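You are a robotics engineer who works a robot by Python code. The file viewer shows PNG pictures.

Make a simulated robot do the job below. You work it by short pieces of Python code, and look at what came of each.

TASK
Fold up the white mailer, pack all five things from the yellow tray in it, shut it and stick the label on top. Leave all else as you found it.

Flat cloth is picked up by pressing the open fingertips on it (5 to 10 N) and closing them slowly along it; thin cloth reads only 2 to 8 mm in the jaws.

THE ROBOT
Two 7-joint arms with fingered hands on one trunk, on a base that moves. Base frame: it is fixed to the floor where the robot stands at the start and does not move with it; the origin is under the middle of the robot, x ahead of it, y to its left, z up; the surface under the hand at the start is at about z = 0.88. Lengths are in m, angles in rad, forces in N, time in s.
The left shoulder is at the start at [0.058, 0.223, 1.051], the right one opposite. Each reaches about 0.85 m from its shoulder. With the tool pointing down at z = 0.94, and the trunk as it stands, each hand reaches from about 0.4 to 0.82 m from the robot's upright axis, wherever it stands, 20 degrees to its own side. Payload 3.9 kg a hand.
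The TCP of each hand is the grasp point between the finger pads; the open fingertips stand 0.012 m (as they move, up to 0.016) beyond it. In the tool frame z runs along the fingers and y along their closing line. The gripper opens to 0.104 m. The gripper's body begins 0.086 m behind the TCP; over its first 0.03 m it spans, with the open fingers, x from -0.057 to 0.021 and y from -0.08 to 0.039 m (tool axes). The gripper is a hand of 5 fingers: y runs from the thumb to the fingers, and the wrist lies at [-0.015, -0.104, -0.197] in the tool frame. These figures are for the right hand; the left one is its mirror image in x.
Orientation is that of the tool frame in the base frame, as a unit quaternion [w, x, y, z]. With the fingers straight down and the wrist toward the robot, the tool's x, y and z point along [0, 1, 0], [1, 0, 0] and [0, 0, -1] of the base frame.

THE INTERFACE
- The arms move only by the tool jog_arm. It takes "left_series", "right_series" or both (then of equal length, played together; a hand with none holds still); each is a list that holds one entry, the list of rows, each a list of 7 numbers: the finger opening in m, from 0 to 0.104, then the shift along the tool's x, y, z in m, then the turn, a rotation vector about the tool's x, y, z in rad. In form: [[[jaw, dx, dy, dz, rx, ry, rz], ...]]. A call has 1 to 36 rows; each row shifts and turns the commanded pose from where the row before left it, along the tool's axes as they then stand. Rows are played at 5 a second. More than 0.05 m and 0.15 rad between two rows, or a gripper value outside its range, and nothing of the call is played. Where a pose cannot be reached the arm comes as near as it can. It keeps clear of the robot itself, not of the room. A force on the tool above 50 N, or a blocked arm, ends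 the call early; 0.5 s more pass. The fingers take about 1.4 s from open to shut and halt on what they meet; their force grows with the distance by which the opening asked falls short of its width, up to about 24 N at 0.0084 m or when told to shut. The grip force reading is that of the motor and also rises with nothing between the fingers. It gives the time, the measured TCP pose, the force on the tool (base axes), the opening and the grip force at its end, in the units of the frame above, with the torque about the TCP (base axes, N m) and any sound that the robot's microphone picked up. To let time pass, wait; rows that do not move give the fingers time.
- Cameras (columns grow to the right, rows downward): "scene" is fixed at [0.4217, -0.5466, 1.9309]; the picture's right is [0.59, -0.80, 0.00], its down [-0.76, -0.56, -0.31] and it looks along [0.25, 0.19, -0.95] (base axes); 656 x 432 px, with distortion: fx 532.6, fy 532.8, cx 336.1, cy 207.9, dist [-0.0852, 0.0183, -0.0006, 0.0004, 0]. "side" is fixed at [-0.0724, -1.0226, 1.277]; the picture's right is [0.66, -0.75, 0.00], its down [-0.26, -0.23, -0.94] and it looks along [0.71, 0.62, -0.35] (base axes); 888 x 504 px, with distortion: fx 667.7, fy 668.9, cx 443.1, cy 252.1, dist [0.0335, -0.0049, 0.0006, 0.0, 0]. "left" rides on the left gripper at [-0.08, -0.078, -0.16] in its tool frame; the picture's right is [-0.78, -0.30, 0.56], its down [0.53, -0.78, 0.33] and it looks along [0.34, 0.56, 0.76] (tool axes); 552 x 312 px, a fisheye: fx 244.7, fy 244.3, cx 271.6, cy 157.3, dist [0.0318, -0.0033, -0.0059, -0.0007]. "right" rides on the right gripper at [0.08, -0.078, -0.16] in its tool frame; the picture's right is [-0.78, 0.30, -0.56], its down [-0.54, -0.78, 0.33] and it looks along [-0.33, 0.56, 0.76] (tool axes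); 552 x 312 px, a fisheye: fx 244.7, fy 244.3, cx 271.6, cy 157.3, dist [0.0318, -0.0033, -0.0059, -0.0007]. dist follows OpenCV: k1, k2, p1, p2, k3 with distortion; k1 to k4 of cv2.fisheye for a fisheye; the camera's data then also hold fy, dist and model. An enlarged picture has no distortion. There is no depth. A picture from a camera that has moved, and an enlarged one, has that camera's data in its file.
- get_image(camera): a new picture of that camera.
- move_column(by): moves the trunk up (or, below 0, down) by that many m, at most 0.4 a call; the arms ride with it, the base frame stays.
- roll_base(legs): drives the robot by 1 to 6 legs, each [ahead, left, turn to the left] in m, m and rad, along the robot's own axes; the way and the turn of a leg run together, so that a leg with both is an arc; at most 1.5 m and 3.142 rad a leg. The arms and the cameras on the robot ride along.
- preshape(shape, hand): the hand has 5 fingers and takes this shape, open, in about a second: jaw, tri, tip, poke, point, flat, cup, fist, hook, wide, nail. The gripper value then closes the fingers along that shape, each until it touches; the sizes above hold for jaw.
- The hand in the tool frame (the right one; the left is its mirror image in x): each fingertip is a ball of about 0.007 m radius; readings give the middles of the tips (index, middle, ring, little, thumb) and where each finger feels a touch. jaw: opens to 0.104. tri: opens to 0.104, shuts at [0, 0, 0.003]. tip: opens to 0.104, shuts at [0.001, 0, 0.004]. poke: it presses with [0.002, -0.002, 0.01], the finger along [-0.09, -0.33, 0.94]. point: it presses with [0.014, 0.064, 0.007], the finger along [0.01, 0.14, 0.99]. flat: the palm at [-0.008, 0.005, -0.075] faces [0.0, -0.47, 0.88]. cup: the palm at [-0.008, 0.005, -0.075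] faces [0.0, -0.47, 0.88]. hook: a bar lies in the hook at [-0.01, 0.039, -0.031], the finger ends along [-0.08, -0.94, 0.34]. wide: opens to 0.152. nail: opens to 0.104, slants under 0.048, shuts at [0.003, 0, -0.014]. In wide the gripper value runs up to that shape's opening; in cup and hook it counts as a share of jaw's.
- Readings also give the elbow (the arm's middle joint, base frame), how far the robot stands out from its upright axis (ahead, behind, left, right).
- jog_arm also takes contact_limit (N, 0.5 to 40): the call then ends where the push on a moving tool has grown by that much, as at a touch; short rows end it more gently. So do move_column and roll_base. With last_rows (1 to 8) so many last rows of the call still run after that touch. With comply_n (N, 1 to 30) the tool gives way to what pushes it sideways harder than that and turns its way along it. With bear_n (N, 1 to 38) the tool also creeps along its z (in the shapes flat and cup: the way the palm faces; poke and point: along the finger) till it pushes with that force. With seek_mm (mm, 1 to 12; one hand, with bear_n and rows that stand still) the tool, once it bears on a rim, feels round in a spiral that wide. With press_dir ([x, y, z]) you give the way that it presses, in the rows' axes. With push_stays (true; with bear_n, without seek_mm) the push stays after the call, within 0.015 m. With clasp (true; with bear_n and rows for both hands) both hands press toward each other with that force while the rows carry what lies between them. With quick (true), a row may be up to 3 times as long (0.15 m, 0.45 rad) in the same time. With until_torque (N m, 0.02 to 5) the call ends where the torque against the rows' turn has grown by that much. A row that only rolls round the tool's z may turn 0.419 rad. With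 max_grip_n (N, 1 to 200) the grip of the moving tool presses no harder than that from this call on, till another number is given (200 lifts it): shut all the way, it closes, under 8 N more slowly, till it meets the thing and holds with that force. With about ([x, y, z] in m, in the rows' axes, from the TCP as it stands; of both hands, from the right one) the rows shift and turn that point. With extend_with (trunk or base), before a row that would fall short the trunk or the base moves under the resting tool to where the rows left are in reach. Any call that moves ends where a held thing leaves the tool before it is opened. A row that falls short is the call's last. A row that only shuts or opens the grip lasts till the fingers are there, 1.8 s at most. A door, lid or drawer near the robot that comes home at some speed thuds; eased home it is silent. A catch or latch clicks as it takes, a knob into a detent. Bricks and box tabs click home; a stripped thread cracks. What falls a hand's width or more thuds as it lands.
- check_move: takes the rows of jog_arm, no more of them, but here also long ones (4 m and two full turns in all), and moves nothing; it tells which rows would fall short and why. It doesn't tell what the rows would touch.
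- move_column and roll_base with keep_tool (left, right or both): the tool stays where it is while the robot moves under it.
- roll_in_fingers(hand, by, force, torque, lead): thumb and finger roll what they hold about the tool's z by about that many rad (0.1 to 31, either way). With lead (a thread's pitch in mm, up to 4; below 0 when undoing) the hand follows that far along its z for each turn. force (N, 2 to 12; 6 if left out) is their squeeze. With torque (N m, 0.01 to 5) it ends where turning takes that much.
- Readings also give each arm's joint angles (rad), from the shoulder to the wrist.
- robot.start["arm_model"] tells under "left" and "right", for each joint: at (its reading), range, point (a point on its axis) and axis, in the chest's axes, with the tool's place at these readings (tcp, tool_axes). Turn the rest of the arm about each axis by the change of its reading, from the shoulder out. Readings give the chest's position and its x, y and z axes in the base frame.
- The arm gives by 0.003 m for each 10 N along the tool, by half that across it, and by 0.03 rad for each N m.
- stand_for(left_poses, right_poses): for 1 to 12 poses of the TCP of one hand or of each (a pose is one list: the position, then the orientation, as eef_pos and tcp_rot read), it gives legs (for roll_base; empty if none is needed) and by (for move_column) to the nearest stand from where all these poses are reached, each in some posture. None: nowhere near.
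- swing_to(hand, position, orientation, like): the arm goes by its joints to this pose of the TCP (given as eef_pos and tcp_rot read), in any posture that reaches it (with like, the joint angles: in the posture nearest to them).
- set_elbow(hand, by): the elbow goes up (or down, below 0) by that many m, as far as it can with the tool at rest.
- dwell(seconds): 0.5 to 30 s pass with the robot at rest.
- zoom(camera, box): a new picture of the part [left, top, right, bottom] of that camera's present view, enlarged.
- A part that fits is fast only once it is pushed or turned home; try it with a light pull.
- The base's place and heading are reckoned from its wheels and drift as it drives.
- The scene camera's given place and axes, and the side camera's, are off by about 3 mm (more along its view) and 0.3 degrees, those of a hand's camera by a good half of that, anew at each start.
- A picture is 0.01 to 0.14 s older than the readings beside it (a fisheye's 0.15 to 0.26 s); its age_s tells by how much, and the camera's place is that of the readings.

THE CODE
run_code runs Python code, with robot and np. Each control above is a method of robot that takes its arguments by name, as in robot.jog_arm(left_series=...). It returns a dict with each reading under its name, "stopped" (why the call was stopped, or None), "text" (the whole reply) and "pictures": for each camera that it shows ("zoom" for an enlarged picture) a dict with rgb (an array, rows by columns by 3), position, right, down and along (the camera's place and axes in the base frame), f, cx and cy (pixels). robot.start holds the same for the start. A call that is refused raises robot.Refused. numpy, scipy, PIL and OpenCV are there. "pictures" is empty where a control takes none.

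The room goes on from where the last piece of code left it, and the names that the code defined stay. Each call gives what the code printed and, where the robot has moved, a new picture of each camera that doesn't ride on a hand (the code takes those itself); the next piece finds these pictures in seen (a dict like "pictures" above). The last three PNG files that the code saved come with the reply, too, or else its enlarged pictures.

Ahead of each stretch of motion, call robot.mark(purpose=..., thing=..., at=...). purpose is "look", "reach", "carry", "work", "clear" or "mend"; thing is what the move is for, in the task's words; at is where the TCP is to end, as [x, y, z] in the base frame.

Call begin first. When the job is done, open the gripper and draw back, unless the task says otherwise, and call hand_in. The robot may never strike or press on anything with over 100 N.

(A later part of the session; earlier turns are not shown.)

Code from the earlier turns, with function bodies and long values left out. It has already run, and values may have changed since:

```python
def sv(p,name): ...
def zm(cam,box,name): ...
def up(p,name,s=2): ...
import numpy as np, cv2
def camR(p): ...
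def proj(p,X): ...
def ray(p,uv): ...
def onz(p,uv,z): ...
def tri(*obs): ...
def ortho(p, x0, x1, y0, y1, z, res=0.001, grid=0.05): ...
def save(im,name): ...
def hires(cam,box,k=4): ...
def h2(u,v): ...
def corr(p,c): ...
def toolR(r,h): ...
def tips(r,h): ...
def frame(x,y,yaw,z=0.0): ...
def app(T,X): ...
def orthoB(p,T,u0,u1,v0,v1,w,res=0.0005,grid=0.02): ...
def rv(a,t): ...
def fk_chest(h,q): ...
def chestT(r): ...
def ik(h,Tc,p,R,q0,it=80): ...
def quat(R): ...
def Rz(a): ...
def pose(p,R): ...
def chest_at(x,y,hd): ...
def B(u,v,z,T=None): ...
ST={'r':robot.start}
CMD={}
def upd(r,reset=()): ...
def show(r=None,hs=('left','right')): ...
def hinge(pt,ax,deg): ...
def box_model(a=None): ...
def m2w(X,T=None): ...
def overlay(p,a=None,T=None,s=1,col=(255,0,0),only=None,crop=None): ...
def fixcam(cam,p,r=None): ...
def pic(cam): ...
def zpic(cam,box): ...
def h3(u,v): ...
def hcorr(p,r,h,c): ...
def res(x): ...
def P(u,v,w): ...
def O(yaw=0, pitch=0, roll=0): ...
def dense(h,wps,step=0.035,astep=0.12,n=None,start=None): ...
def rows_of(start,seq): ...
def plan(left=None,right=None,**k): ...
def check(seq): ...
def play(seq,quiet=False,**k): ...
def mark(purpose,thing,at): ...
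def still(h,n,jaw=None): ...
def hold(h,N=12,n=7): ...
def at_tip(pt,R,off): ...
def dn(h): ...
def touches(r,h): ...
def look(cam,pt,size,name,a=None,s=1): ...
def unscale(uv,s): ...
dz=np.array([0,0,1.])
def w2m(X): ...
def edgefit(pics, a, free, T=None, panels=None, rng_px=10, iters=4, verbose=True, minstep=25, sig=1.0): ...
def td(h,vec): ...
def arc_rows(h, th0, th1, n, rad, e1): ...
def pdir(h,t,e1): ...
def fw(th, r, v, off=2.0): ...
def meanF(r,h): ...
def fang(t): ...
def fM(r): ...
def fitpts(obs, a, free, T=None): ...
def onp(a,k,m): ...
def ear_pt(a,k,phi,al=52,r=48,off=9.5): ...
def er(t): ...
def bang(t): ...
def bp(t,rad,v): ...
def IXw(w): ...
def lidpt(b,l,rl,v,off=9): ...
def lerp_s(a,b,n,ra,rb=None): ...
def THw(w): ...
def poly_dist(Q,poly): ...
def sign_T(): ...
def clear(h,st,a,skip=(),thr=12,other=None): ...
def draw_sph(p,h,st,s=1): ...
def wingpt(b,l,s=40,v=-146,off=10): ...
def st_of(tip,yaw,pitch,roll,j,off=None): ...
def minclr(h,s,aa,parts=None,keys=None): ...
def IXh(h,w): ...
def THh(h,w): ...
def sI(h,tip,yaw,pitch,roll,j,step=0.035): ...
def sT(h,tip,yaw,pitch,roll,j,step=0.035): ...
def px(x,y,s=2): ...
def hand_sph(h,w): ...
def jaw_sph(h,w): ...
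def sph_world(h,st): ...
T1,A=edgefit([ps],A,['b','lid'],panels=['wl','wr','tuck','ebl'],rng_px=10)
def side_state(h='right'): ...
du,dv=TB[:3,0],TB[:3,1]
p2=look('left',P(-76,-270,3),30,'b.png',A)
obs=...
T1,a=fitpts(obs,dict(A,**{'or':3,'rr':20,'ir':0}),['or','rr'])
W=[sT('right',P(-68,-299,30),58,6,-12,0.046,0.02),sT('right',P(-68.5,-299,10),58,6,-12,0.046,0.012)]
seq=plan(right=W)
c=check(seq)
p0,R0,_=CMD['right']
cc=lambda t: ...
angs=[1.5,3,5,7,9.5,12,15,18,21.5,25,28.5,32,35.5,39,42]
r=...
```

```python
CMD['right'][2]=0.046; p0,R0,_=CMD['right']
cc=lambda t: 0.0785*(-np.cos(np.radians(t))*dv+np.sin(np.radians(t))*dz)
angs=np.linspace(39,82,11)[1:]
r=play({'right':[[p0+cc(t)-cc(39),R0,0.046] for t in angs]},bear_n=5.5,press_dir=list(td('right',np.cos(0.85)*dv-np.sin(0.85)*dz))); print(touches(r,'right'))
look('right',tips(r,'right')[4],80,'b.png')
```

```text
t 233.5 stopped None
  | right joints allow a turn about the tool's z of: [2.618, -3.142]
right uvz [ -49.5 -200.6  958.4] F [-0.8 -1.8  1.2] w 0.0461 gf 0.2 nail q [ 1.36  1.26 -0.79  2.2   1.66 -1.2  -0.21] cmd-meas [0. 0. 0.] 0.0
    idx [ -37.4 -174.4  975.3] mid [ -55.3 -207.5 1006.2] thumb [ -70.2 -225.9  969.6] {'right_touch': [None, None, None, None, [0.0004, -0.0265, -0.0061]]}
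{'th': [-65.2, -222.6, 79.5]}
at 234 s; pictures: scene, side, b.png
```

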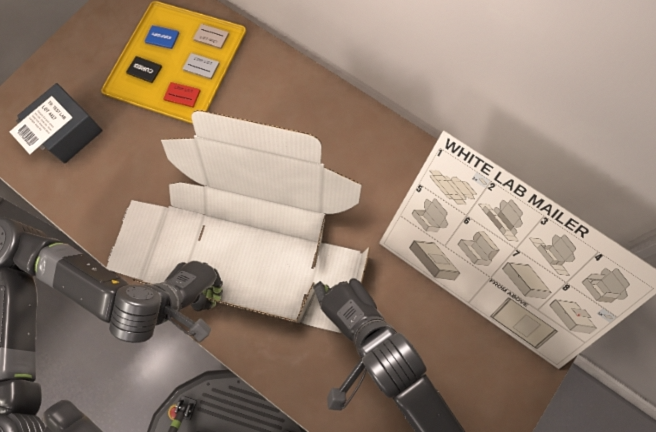

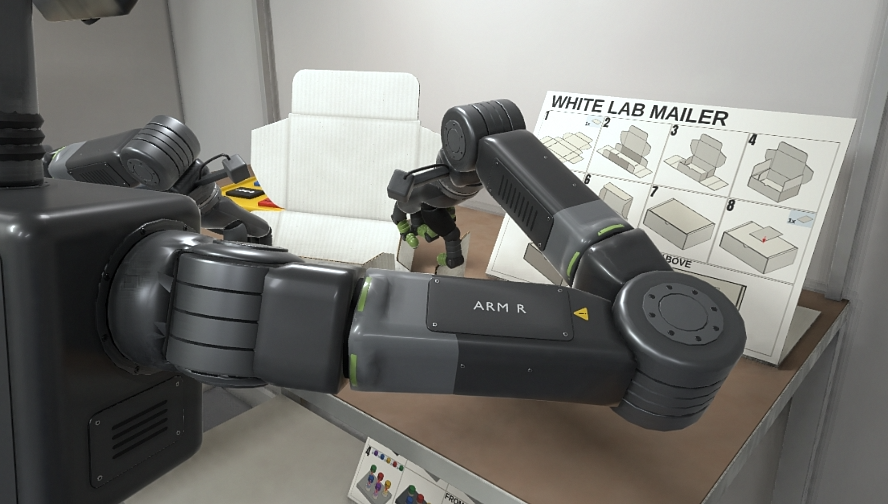

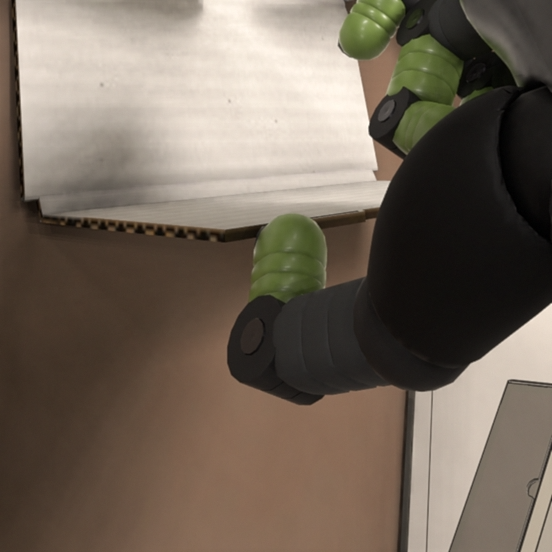

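```python
CMD['right'][2]=0.046
pol=lambda ang,rad,u=-68: P(u,-208.5-rad*np.cos(np.radians(ang)),rad*np.sin(np.radians(ang)))
W=[sT('right',pol(an,rd,uu),58,pp,ro,0.046,0.009) for an,rd,uu,pp,ro in [(85,88,-69.5,7,-12),(91,85,-69,10,-12),(97,81,-68.5,13,-12),(103,76.5,-68,17,-12),(109,73,-68,21,-12),(115,71,-68,25,-12)]]
seq=plan(right=W)
A['efr']=80
for s in seq['right']: print(np.round(w2m(s[0]+s[1]@THw(s[2]))),clear('right',s,A,thr=10,skip=('ir',),other=CMD['left']))
c=check(seq)
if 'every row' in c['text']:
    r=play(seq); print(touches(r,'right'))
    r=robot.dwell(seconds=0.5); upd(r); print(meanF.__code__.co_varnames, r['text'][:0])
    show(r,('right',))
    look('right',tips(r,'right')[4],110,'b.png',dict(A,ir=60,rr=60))
```

```text
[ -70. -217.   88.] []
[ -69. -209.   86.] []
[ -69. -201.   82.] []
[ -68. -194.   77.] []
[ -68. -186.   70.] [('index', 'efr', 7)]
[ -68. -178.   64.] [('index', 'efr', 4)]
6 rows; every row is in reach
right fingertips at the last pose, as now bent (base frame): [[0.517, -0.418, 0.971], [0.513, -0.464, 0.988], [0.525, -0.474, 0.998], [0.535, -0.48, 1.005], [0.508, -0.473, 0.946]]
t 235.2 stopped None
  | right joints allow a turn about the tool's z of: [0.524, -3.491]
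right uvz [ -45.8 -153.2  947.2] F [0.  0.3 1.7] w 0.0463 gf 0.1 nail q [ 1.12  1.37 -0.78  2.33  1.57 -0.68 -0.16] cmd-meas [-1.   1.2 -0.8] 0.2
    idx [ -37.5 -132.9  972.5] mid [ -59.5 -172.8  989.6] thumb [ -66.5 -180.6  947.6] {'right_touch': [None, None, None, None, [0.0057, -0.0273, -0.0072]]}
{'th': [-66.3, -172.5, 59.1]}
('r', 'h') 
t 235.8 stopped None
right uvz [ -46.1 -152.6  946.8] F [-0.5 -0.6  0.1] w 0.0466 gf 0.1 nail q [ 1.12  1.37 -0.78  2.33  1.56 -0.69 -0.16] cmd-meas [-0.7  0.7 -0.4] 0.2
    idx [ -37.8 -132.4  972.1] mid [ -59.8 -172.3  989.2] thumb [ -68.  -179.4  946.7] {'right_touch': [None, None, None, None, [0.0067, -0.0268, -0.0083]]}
at 236 s; pictures: scene, side, b.png
```

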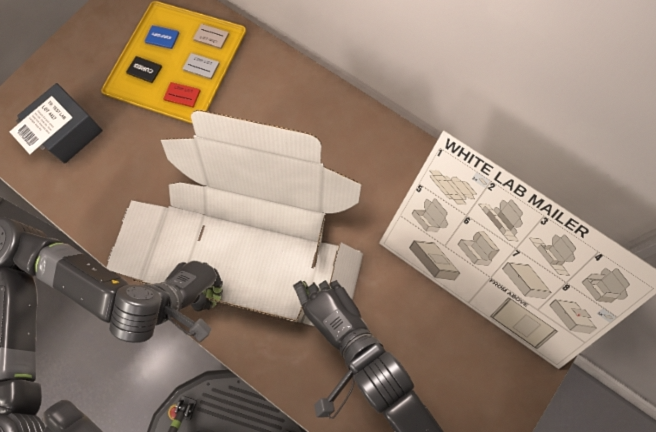

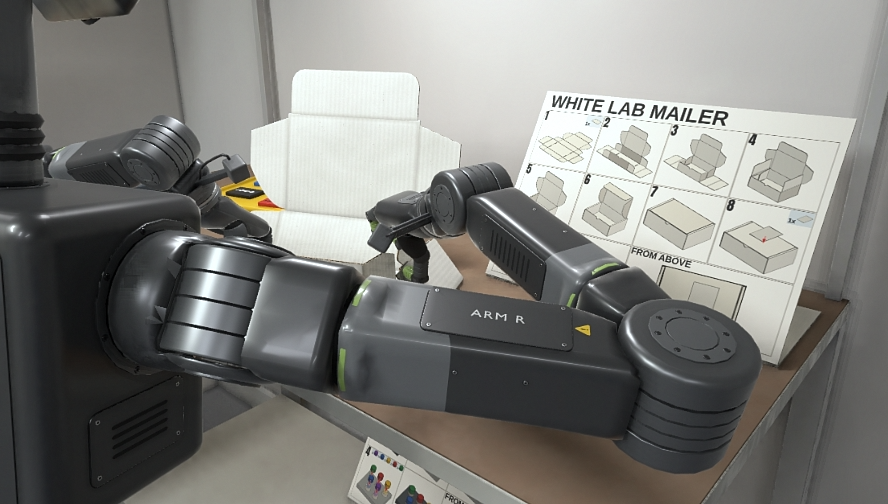

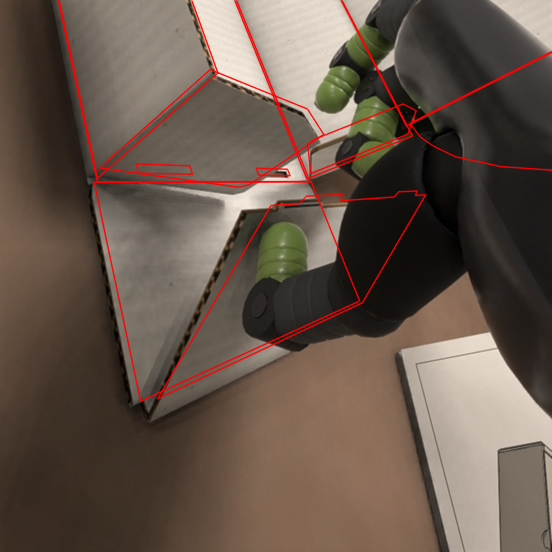

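```python
CMD['right'][2]=0.046
W=[sT('right',pol(92,75,-66),60,25,-12,0.046,0.016),sT('right',pol(62,80,-60),68,27,-11,0.046,0.018),[P(-35,-268,96),O(88,30,-10),0.06,0.025]]
seq=plan(right=W)
for s in seq['right']: print(np.round(w2m(s[0]+s[1]@THw(s[2]))),clear('right',s,dict(A,ir=28,rr=28),thr=10,other=CMD['left']))
c=check(seq)
if 'every row' in c['text']:
    mark('reach','white mailer: right inner wall',W[-1][0])
    r=play(seq)
    r=robot.preshape(shape='jaw',hand='right'); upd(r); CMD['right'][2]=0.104; show(r,('right',)); print(r['right_elbow'] if 'right_elbow' in r else [k for k in r if 'elbow' in k])
    ps=zpic('scene',[95,95,410,360]); pr=pic('right'); pl=pic('left')
    T1,a=edgefit([ps],A,['x','y','yaw'],panels=['il','slotl1','slotr1','ol'],rng_px=8); TB=T1; du,dv=TB[:3,0],TB[:3,1]
    a=dict(A,ir=28,rr=28)
    save(overlay(ps,a,s=2),'a.png'); save(np.vstack([overlay(pl,a,s=2),overlay(pr,a,s=2)]),'b.png')
```

```text
[ -67. -193.   72.] []
[ -66. -209.   75.] []
[ -63. -228.   72.] [('thumb', 'ir', -3)]
[ -60. -247.   70.] [('thumb', 'ir', -6)]
[ -54. -267.   71.] [('thumb', 'ir', 4)]
[ -46. -286.   75.] []
[ -38. -303.   81.] []
7 rows; every row is in reach
right fingertips at the last pose, as now bent (base frame): [[0.563, -0.526, 1.005], [0.584, -0.568, 1.018], [0.6, -0.571, 1.026], [0.612, -0.571, 1.033], [0.582, -0.576, 0.975]]
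t 237.8 stopped None
  | right joints allow a turn about the tool's z of: [3.84, -1.92]
right uvz [ -33.6 -268.4  978. ] F [ 0.1 -0.9  0.7] w 0.0594 gf 0.1 nail q [ 1.12  1.27 -0.66  1.63  2.49 -1.37 -1.28] cmd-meas [-1.4  0.4  0. ] 0.4
    idx [ -33.2 -238.1 1001.3] mid [ -33.9 -296.2 1018. ] thumb [ -35.  -304.2  963.5] {}
t 238.7 stopped None
right uvz [ -33.2 -268.7  977.6] F [-0.4 -0.1 -0.6] w 0.0948 gf 0.2 jaw q [ 1.13  1.27 -0.66  1.63  2.48 -1.37 -1.28] cmd-meas [-1.8  0.7  0.4] 0.1
    idx [ -36.6 -215.9 1003. ] mid [ -19.8 -220.9 1001.2] thumb [ -35.4 -318.4  946.2] {}
[0.3703, -0.8685, 1.0044]
{'x': 0.4987, 'y': -0.291, 'yaw': 20.7655} n 79 inl 73 med 0.44
at 239 s; pictures: scene, side, a.png, b.png
```

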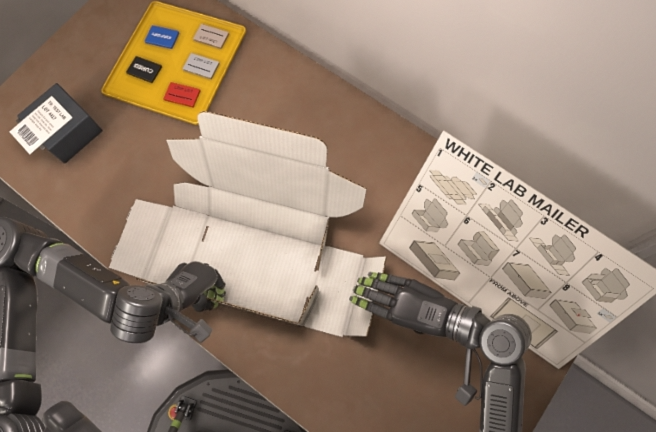

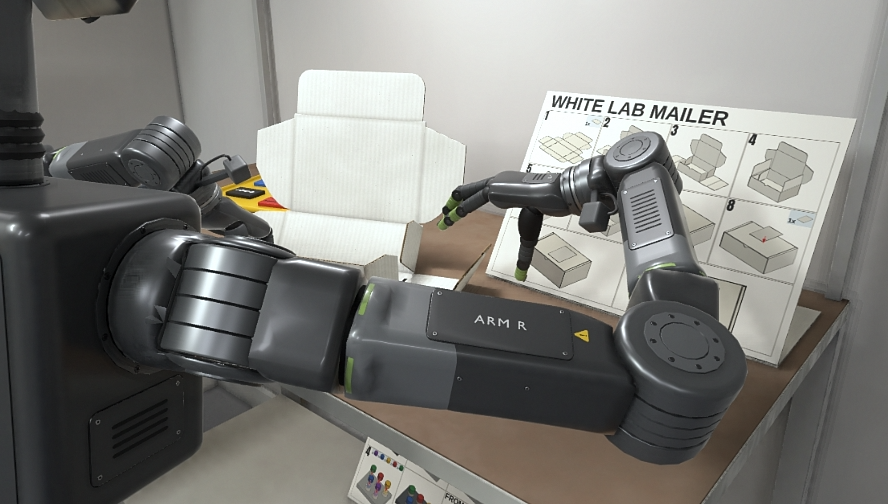

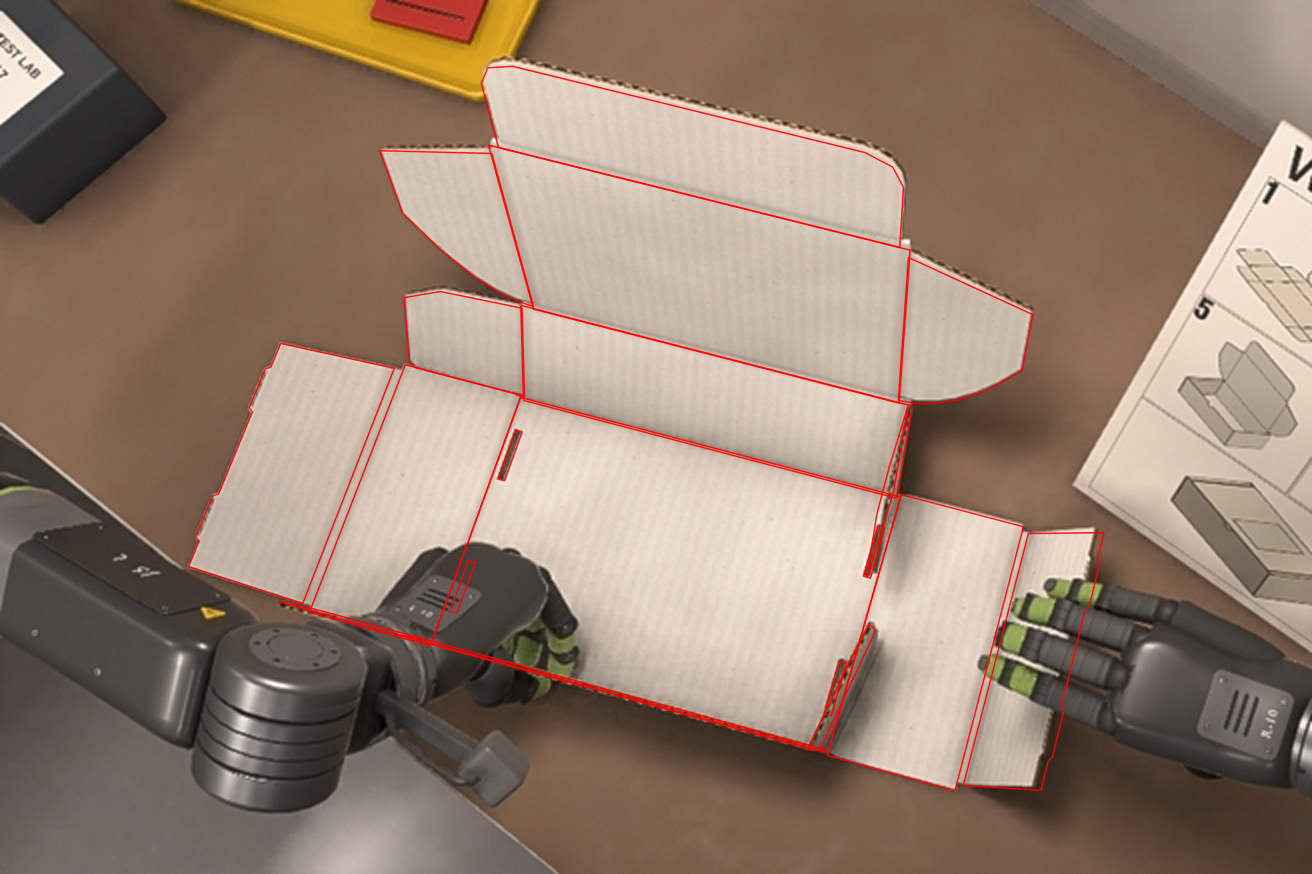

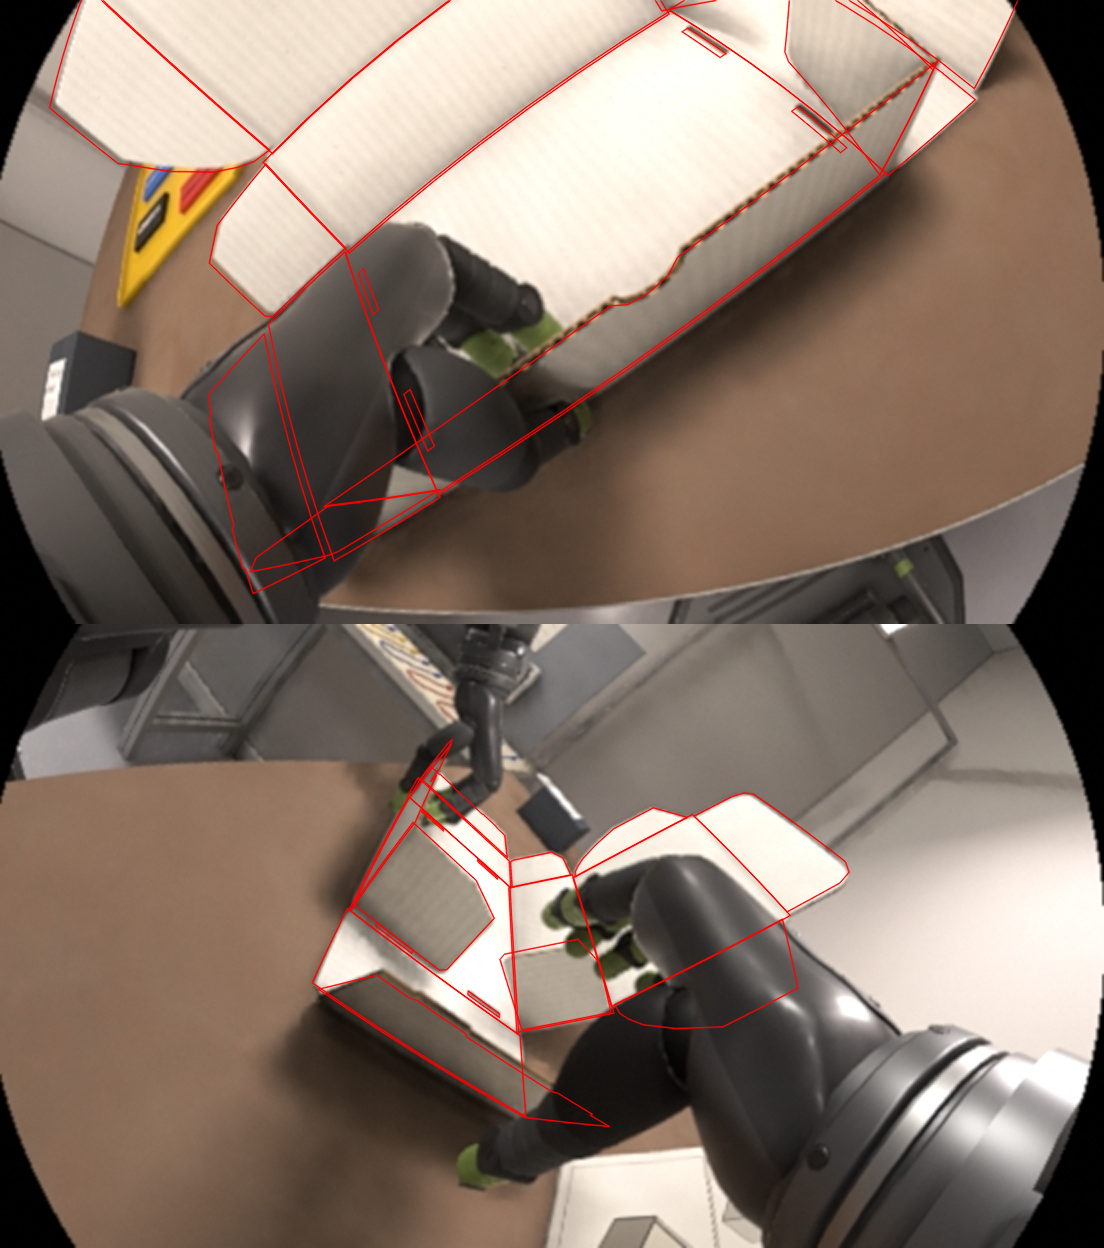

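```python
T1,a=edgefit([ps,pr],dict(A,ir=29,rr=29),['ir'],panels=['ir'],rng_px=10); A=a
T1,A=edgefit([ps],A,['b','lid'],panels=['wl','wr','tuck','ebl'],rng_px=10)
def capsim(th0,path,mu=0.35,kw=0.22,ke=0.074,b0=-2,N=500):
    E=np.concatenate([np.linspace(a_,b_,12) for a_,b_ in [((60.5,78),(73,53)),((73,53),(76.5,0))]])/1000
    def pts(th,be): return np.c_[-E[:,0]*np.cos(th)+E[:,1]*np.cos(be)*np.sin(th),-0.1225+E[:,1]*np.sin(be),E[:,0]*np.sin(th)+E[:,1]*np.cos(be)*np.cos(th)-0.0015]
    x=np.radians([th0,b0]); x0=x.copy(); log=[]; path=np.radians(path); s=np.linspace(0,len(path)-1,N); Fn=0; prev=None
    for si in s:
        o,rm=[np.interp(si,np.arange(len(path)),path[:,i]) for i in (0,1)]
        pv=np.array([-0.126-0.0785*np.cos(o),0.0785*np.sin(o)-0.0015])+0.0065*np.array([-np.cos(o+rm/2),np.sin(o+rm/2)]); ab=o+rm
        t=np.array([-np.cos(ab),np.sin(ab)]); n=np.array([np.sin(ab),np.cos(ab)])
        def loc(x):
            Q=pts(*x); return Q,(Q[:,1:]-pv)@n-0.0015,(Q[:,1:]-pv)@t
        xp=x.copy()
        def En(x):
            Q,g,tt=loc(x); pen=np.minimum(np.maximum(-g,0),np.maximum(Q[:,0]-0.0025,0)); e=0.5*kw*(x[0]-x0[0])**2+0.5*ke*(x[1]-x0[1])**2+0.5*2e4*(pen.max())**2
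            e+=0.01*np.sqrt((x[0]-xp[0])**2+1e-8)+0.004*np.sqrt((x[1]-xp[1])**2+1e-8)
            if prev is not None: e+=mu*Fn*np.sqrt((tt[prev[0]]-prev[1])**2+(Q[prev[0],0]-prev[2])**2+1e-11)
            return e
        from scipy.optimize import minimize
        x=minimize(En,x,method='Nelder-Mead',options=dict(initial_simplex=[x,x+[0.004,0],x+[0,0.004]],xatol=2e-5,fatol=1e-9)).x
        Q,g,tt=loc(x); pen=np.minimum(np.maximum(-g,0),np.maximum(Q[:,0]-0.0025,0)); i=pen.argmax(); Fn=0.5*Fn+0.5*2e4*pen[i]; prev=(i,tt[i],Q[i,0])
        log.append((np.degrees(o),np.degrees(rm),*np.degrees(x),Fn))
    return np.array(log)
for nm,path in [('outer first',[(43,56),(60,30),(90,20),(90,60),(90,105)]),('natural',[(43,56),(60,72),(75,88),(90,105)]),('rim first',[(43,56),(50,85),(60,100),(90,105)]),('rim far first',[(43,56),(45,105),(60,108),(90,108)])]:
    for th0 in (57,64):
        for mu in (0.2,0.45):
            L=capsim(th0,path,mu,N=160); print(nm,th0,mu,'end wall %.0f ear in %.0f, max ear %.0f, N %.1f'%(L[-1,2],L[-1,3],L[:,3].max(),L[:,4].max()))
```

```text
{'ir': 32.5404} n 40 inl 38 med 0.28
{'b': 57.6117, 'lid': 19.1421} n 140 inl 138 med 0.3
outer first 57 0.2 end wall 42 ear in 25, max ear 63, N 6.0
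outer first 57 0.45 end wall 76 ear in 66, max ear 66, N 107.9
outer first 64 0.2 end wall 79 ear in -1, max ear 28, N 4.5
outer first 64 0.45 end wall 88 ear in 38, max ear 38, N 37.4
natural 57 0.2 end wall 100 ear in 82, max ear 84, N 75.5
natural 57 0.45 end wall 72 ear in 50, max ear 50, N 175.4
natural 64 0.2 end wall 79 ear in -2, max ear 35, N 5.1
natural 64 0.45 end wall 77 ear in 43, max ear 43, N 156.0
rim first 57 0.2 end wall 100 ear in 82, max ear 84, N 75.5
rim first 57 0.45 end wall 96 ear in 87, max ear 87, N 93.6
rim first 64 0.2 end wall 79 ear in -0, max ear 59, N 10.3
rim first 64 0.45 end wall 96 ear in 78, max ear 78, N 72.7
rim far first 57 0.2 end wall 103 ear in 65, max ear 86, N 103.1
rim far first 57 0.45 end wall 98 ear in 88, max ear 88, N 146.9
rim far first 64 0.2 end wall 78 ear in -4, max ear 69, N 14.4
rim far first 64 0.45 end wall 109 ear in 84, max ear 85, N 62.2
at 239 s; pictures: none, as the robot has not moved
```

```python
for nm,path in [('outer first',[(43,56),(60,30),(90,20),(90,60),(90,105)]),('outer, rim at rest',[(43,56),(70,50),(90,50),(90,75),(90,105)]),('natural',[(43,56),(60,72),(75,88),(90,105)])]:
    for th0 in (66,69,72,76):
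        o=[]
        for mu in (0.2,0.35,0.6):
            L=capsim(th0,path,mu,b0=-8,N=120); o.append('wall %.0f ear %.0f/%.0f N %.0f'%(L[-1,2],L[-1,3],L[:,3].max(),L[:,4].max()))
        print(nm,th0,o)
```

```text
outer first 66 ['wall 77 ear -7/18 N 3', 'wall 86 ear 21/24 N 8', 'wall 72 ear 21/21 N 154']
outer first 69 ['wall 77 ear -6/12 N 2', 'wall 83 ear 13/16 N 5', 'wall 74 ear 16/16 N 122']
outer first 72 ['wall 77 ear -6/7 N 2', 'wall 82 ear 7/9 N 4', 'wall 76 ear 11/11 N 87']
outer first 76 ['wall 79 ear -5/2 N 1', 'wall 80 ear 2/3 N 2', 'wall 78 ear 4/4 N 40']
outer, rim at rest 66 ['wall 76 ear -8/19 N 3', 'wall 86 ear 23/25 N 9', 'wall 70 ear 19/19 N 168']
outer, rim at rest 69 ['wall 77 ear -7/13 N 2', 'wall 84 ear 14/17 N 6', 'wall 72 ear 15/15 N 138']
outer, rim at rest 72 ['wall 77 ear -6/7 N 2', 'wall 82 ear 7/10 N 4', 'wall 75 ear 11/11 N 102']
outer, rim at rest 76 ['wall 78 ear -5/2 N 1', 'wall 80 ear 2/3 N 2', 'wall 77 ear 4/4 N 48']
natural 66 ['wall 76 ear -8/20 N 3', 'wall 90 ear 39/39 N 10', 'wall 72 ear 31/31 N 178']
natural 69 ['wall 77 ear -7/11 N 2', 'wall 87 ear 24/26 N 7', 'wall 74 ear 28/28 N 155']
natural 72 ['wall 77 ear -6/4 N 1', 'wall 80 ear 1/16 N 4', 'wall 76 ear 24/24 N 125']
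natural 76 ['wall 79 ear -5/-3 N 1', 'wall 79 ear -5/4 N 2', 'wall 79 ear 15/15 N 71']
at 239 s; pictures: none, as the robot has not moved
```

```python
def sideA(s,o,rm,a=None): 
    aa=dict(a or A); aa['o'+s]=o; aa['r'+s]=rm/2; aa['i'+s]=rm/2; return aa
def inner(s,o,rm,u,d,off=0,a=None):
    # point d mm from the inner crease, off mm off the board's middle toward its outer face
    return onp(sideA(s,o,rm,a),'i'+s,(u,(211+d)*(1 if s=='l' else -1),-1.5-off))
def sG(pt,yaw,pitch,roll,j,step=0.02,off=(0,0,0.002)):
    R=O(yaw,pitch,roll); return [at_tip(pt,R,off),R,j,step]
upd(ST['r'],['right']); CMD['right'][2]=0.1
ug=-28
W=[sG(inner('r',0,61.5,ug,59),89,27,-6,0.04,0.015)]
seq=plan(right=W)
for s in seq['right']: print(np.round(w2m(s[0])),clear('right',s,sideA('r',0,61.5),thr=8))
WD=[sG(inner('r',o,rm,ug,59),89,pp,-6,0.0,0.013) for o,rm,pp in [(15,60,15),(30,58,3),(50,55,-11),(70,52,-22),(85,50,-28)]]
for w_,(o,rm) in zip(WD,[(15,60),(30,58),(50,55),(70,52),(85,50)]): print(np.round(w2m(w_[0])),clear('right',w_,sideA('r',o,rm),thr=12,other=CMD['left']))
c=check(plan(right=W+WD))
```

```text
[ -22. -257.   86.] []
[ -24. -251.   76.] []
[ -26. -245.   65.] []
[ -28. -239.   55.] []
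[ -28. -222.   82.] [('thumb', 'ir', -2), ('fing', 'ir', -1)]
[ -28. -199.  104.] [('thumb', 'ir', -2), ('fing', 'ir', -1)]
[ -28. -162.  124.] [('thumb', 'ir', -2), ('fing', 'ir', -2)]
[ -28. -120.  131.] [('thumb', 'ir', -2), ('fing', 'ir', -3)]
[-28. -88. 126.] [('thumb', 'ir', -2), ('fing', 'ir', -4)]
18 rows; every row is in reach
right fingertips at the last pose, as now bent (base frame): [[0.481, -0.337, 0.977], [0.497, -0.332, 0.978], [0.512, -0.323, 0.983], [0.522, -0.314, 1.002], [0.522, -0.432, 1.036]]
at 239 s; pictures: scene, side
```

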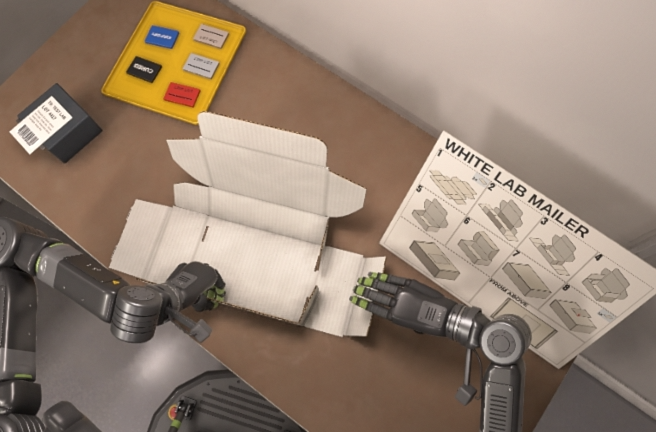

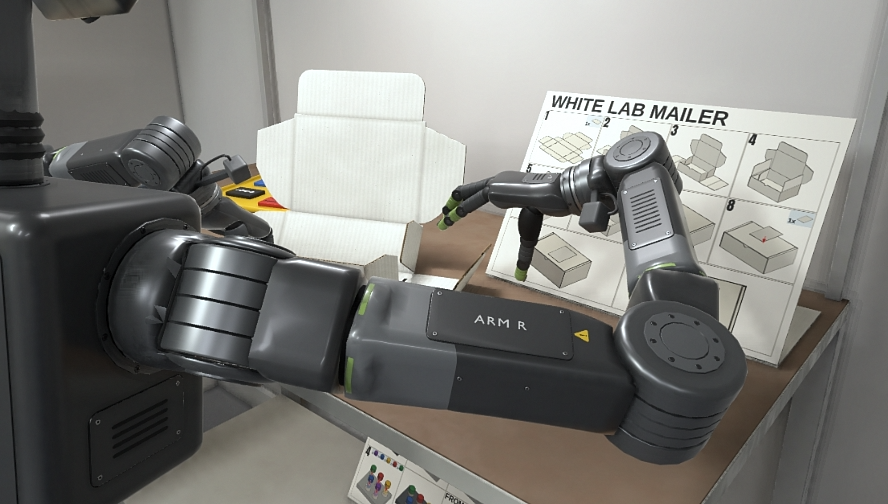

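```python
mark('reach','white mailer: right inner wall',W[-1][0])
r=play(plan(right=W),quiet=True)
r=play(still('right',1,0.0)); print(touches(r,'right'))
if r['right_gripper_force']>10:
    mark('work','white mailer: right side wall up',WD[-1][0])
    r=play(plan(right=WD)); print(touches(r,'right')); show(r,('left',))
    r=robot.dwell(seconds=0.5); upd(r)
    ps=zpic('scene',[95,95,410,360]); pr=pic('right'); pl=pic('left'); a=sideA('r',85,50)
    save(overlay(ps,a,s=2),'a.png'); save(np.vstack([overlay(pl,a,s=2),overlay(pr,a,s=2)]),'b.png')
```

```text
t 242.8 stopped None
  | right joints allow a turn about the tool's z of: [3.665, -2.094]
right uvz [ -26.9 -238.2  937. ] F [ 0.1 -0.3 -0.5] w 0.0001 gf 23.9 jaw q [ 1.07  1.25 -0.7   1.71  2.42 -1.32 -1.25] cmd-meas [-1.3 -0.9  0.4] 0.3
    idx [ -31.9 -234.   934.5] mid [ -16.7 -234.   936.9] thumb [ -27.  -244.3  931.2] {'right_touch': [[0.005, -0.0008, 0.0043], [-0.0103, -0.0008, 0.003], [-0.0279, -0.0008, 0.0009], [-0.0423, -0.001, -0.0093], [-0.0009, -0.0045, 0.0032]]}
{'idx': [-31.4, -236.7, 50.3], 'mid': [-16.3, -238.2, 53.0], 'ring': [0.9, -240.3, 56.6], 'lit': [14.0, -246.0, 66.9], 'th': [-25.7, -240.9, 50.2]}
t 246.2 stopped None
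  | right joints allow a turn about the tool's z of: [2.269, -2.269]
right uvz [ -27.4  -87.3 1010. ] F [-1.8 -1.6  3.2] w 0.0001 gf 24.1 jaw q [ 1.96  0.55 -1.25  1.76  1.82 -1.78 -0.36] cmd-meas [-0.8 -0.7 -1.7] 0.7
    idx [ -33.2  -87.7 1005.1] mid [ -16.4  -84.2 1006.4] thumb [ -26.8  -97.1 1010.9] {'right_touch': [[0.0059, -0.0008, 0.0036], [-0.0109, -0.0004, 0.002], [-0.0284, 0.0009, 0.0001], [-0.0446, 0.0025, -0.0085], [0.0003, -0.0039, 0.004]]}
{'idx': [-32.9, -89.9, 124.7], 'mid': [-16.4, -88.1, 127.5], 'ring': [0.9, -85.3, 130.1], 'lit': [16.1, -79.1, 138.4], 'th': [-27.3, -92.6, 126.3]}
t 246.2 stopped None
  | right joints allow a turn about the tool's z of: [2.269, -2.269]
left uvz [-79.9  51.3 893.9] F [-1.  -1.  13.8] w 0.0021 gf 23.5 jaw q [ 1.63  0.52 -1.28  2.3   1.13 -1.69  1.63] cmd-meas [2.6 1.  5.6] 0.2
    idx [-76.9  45.7 891.3] mid [-75.8  61.5 890.3] thumb [-88.1  52.2 893.5] {'left_touch': [[-0.0043, -0.0002, 0.0029], [0.0122, -0.0004, 0.0037], [0.0281, -0.0036, 0.0022], None, [0.0012, -0.0039, 0.0008]]}
at 247 s; pictures: scene, side, a.png, b.png
```

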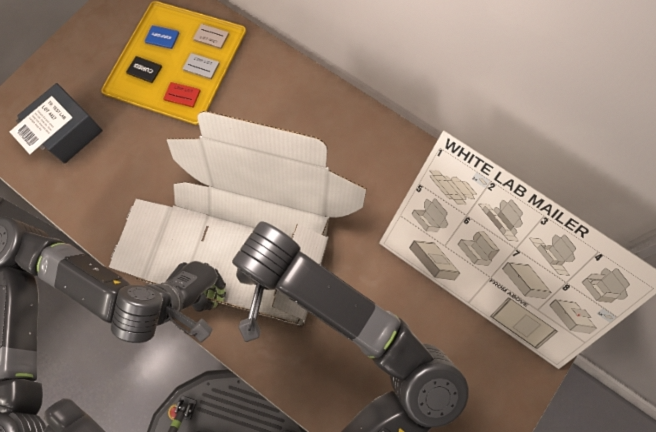

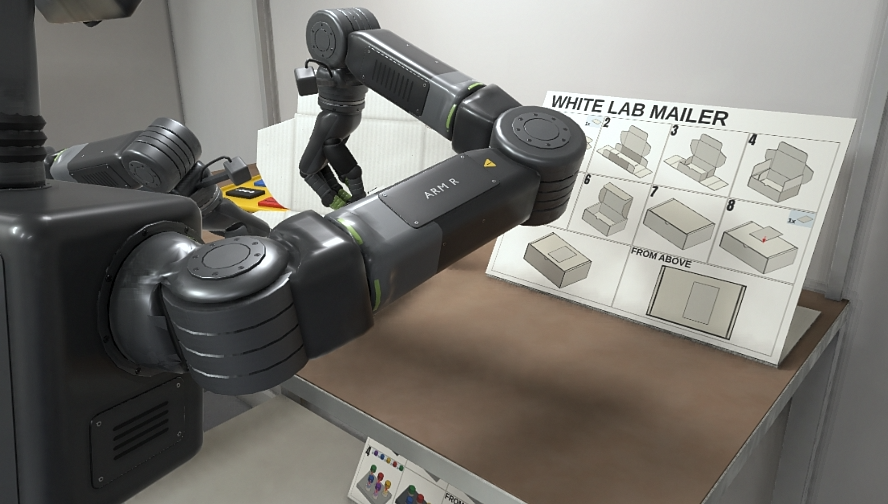

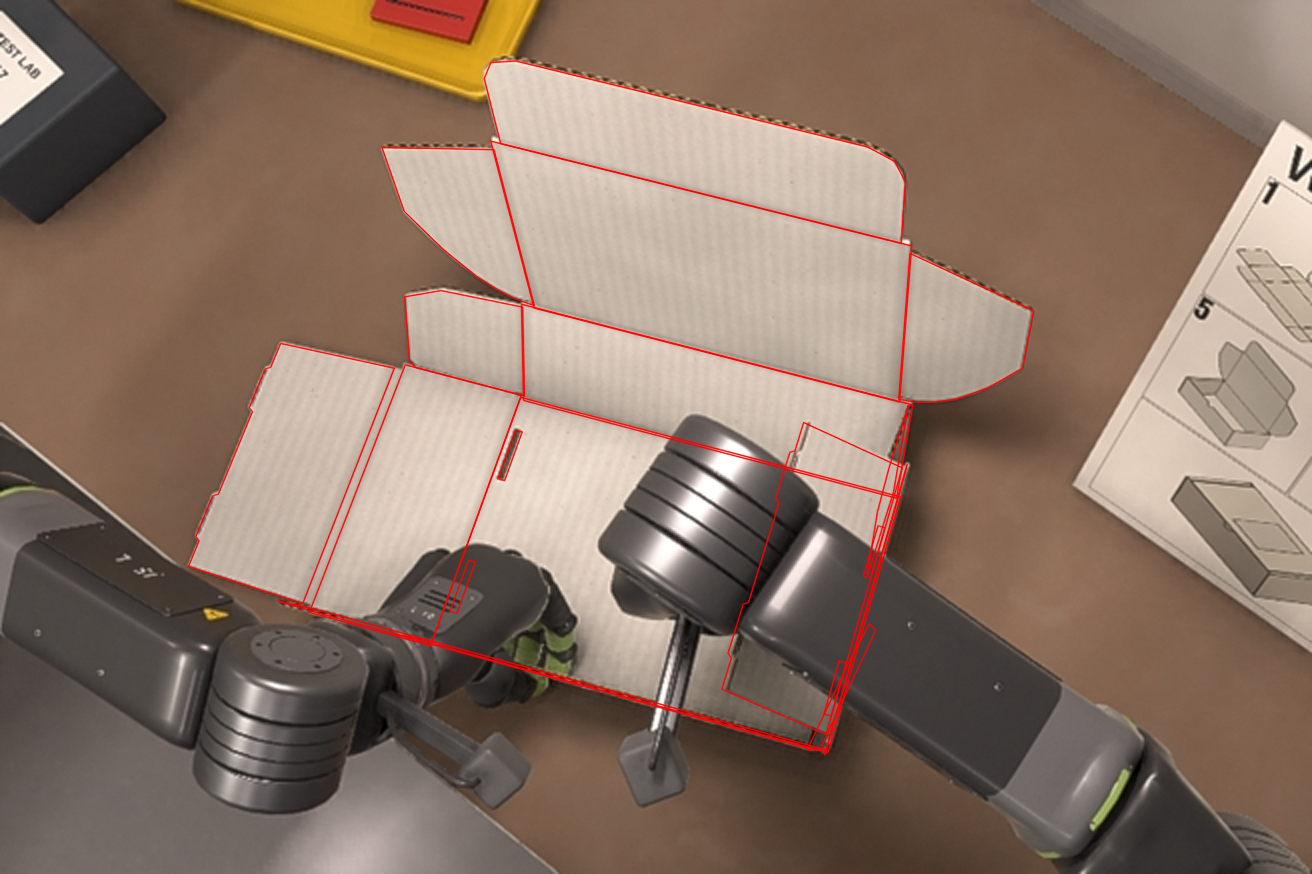

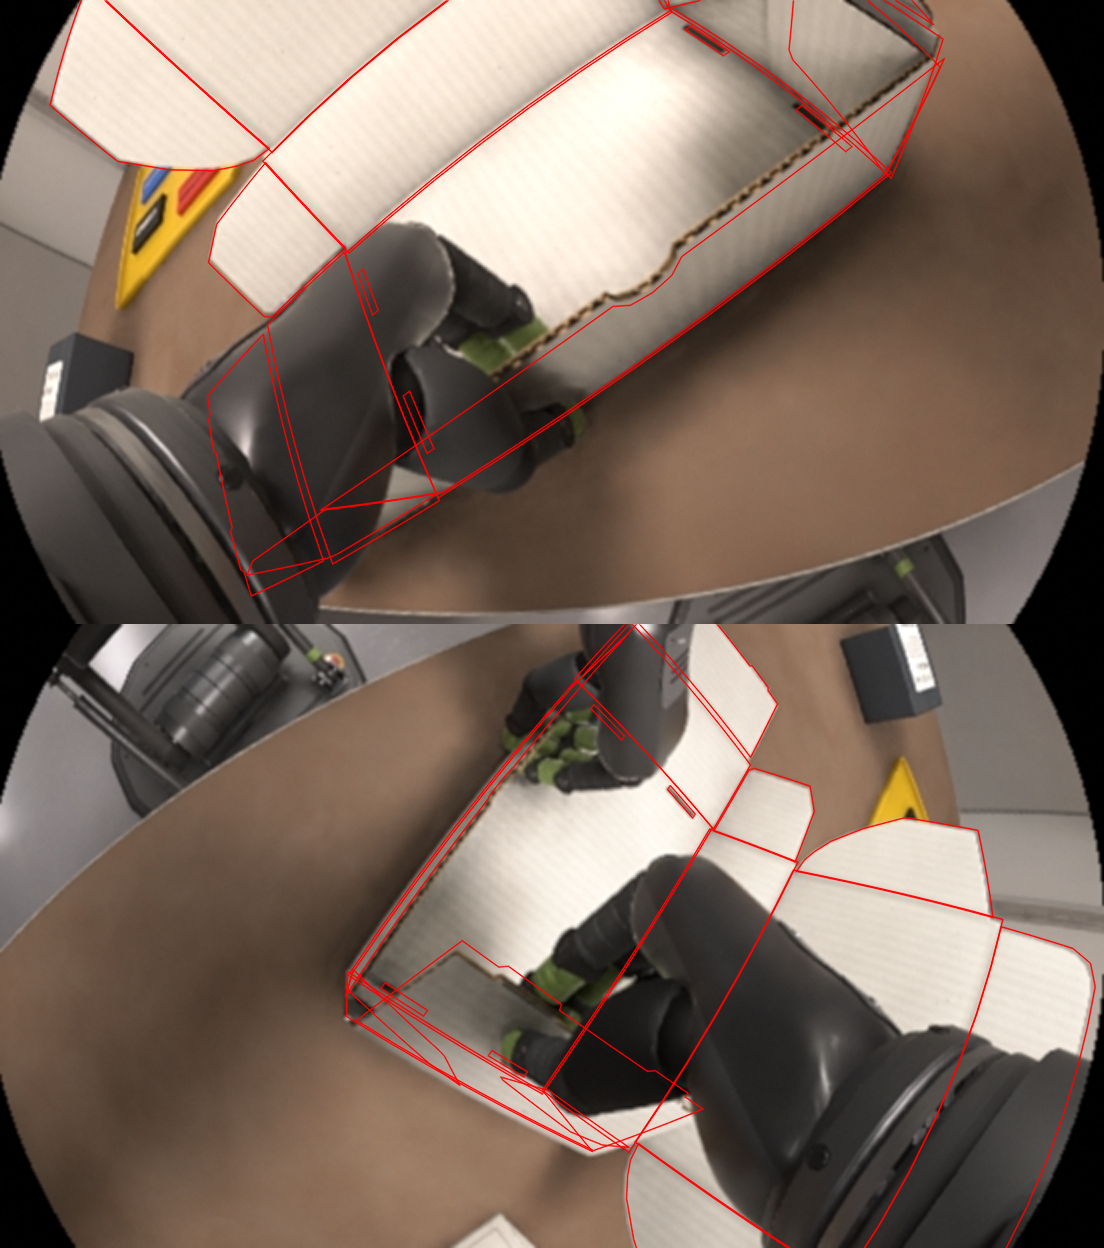

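```python
def JT(w): return np.array([0,-(w/2+0.0075),0.003])
def JF(w): return np.array([-0.003,w/2+0.0072,0.0035])
def sJT(h,pt,yaw,pitch,roll,j,step=0.025): R=O(yaw,pitch,roll); return [at_tip(pt,R,JT(j)),R,j,step]
def sJF(h,pt,yaw,pitch,roll,j,step=0.025): R=O(yaw,pitch,roll); return [at_tip(pt,R,JF(j)*[1 if h=='right' else -1,1,1]),R,j,step]
W=[sJT('right',inner('r',76,52,-28,60,9),89,-18,-6,0.02,0.02),sJT('right',inner('r',62,56,-28,62,9),89,0,-6,0.035,0.02),sJT('right',inner('r',45,60,-27,66,9),89,20,-6,0.05,0.02),
   sJF('right',P(-22,-168,160),88,36,-6,0.055),sJF('right',P(-20,-208,140),87,40,-6,0.06)]
seq=plan(right=W)
for s in seq['right']: print(np.round(w2m(s[0]+s[1]@JF(s[2]))),np.round(w2m(s[0]+s[1]@JT(s[2]))),clear('right',s,sideA('r',44,60),thr=8))
c=check(seq)
if 'every row' in c['text']:
    mark('reach','white mailer: right inner wall, from outside',W[-1][0])
    r=play(seq); r=robot.dwell(seconds=0.5); upd(r)
    ps=zpic('scene',[95,95,410,360]); pr=pic('right'); pl=pic('left'); a=sideA('r',44,60)
    save(overlay(ps,a,s=2),'a.png'); save(np.vstack([overlay(pl,a,s=2),overlay(pr,a,s=2)]),'b.png')
```

```text
[-25. -82. 122.] [ -28. -107.  132.] []
[-24. -82. 124.] [ -28. -118.  134.] []
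[-24. -86. 128.] [ -28. -128.  134.] []
[-24. -90. 132.] [ -28. -138.  134.] []
[-24. -95. 136.] [ -28. -148.  132.] [('thumb', 'ir', 6)]
[ -24. -101.  141.] [ -28. -158.  130.] [('thumb', 'ir', -5)]
[ -23. -109.  146.] [ -27. -169.  128.] [('thumb', 'ir', -8)]
[ -23. -122.  151.] [ -27. -183.  125.] [('thumb', 'ir', 5)]
[ -22. -145.  156.] [ -27. -203.  122.] []
[ -22. -168.  160.] [ -27. -225.  119.] []
[ -21. -188.  154.] [ -27. -245.  110.] []
[ -20. -208.  140.] [ -26. -265.   92.] []
12 rows; every row is in reach
right fingertips at the last pose, as now bent (base frame): [[0.553, -0.518, 0.999], [0.569, -0.514, 1.003], [0.586, -0.511, 1.006], [0.602, -0.516, 1.016], [0.562, -0.526, 0.993]]
t 249.8 stopped None
  | right joints allow a turn about the tool's z of: [3.84, -1.92]
right uvz [ -23.2 -238.9 1000.5] F [ 0.3 -0.   0.2] w 0.0586 gf 0.0 jaw q [ 1.11  1.28 -0.7   1.66  2.66 -1.27 -1.27] cmd-meas [-1.7  0.6  0. ] 0.1
    idx [ -26.4 -207.1 1021.2] mid [ -11.1 -209.8 1022.7] thumb [ -23.8 -266.3  973.6] {}
at 250 s; pictures: scene, side, a.png, b.png
```

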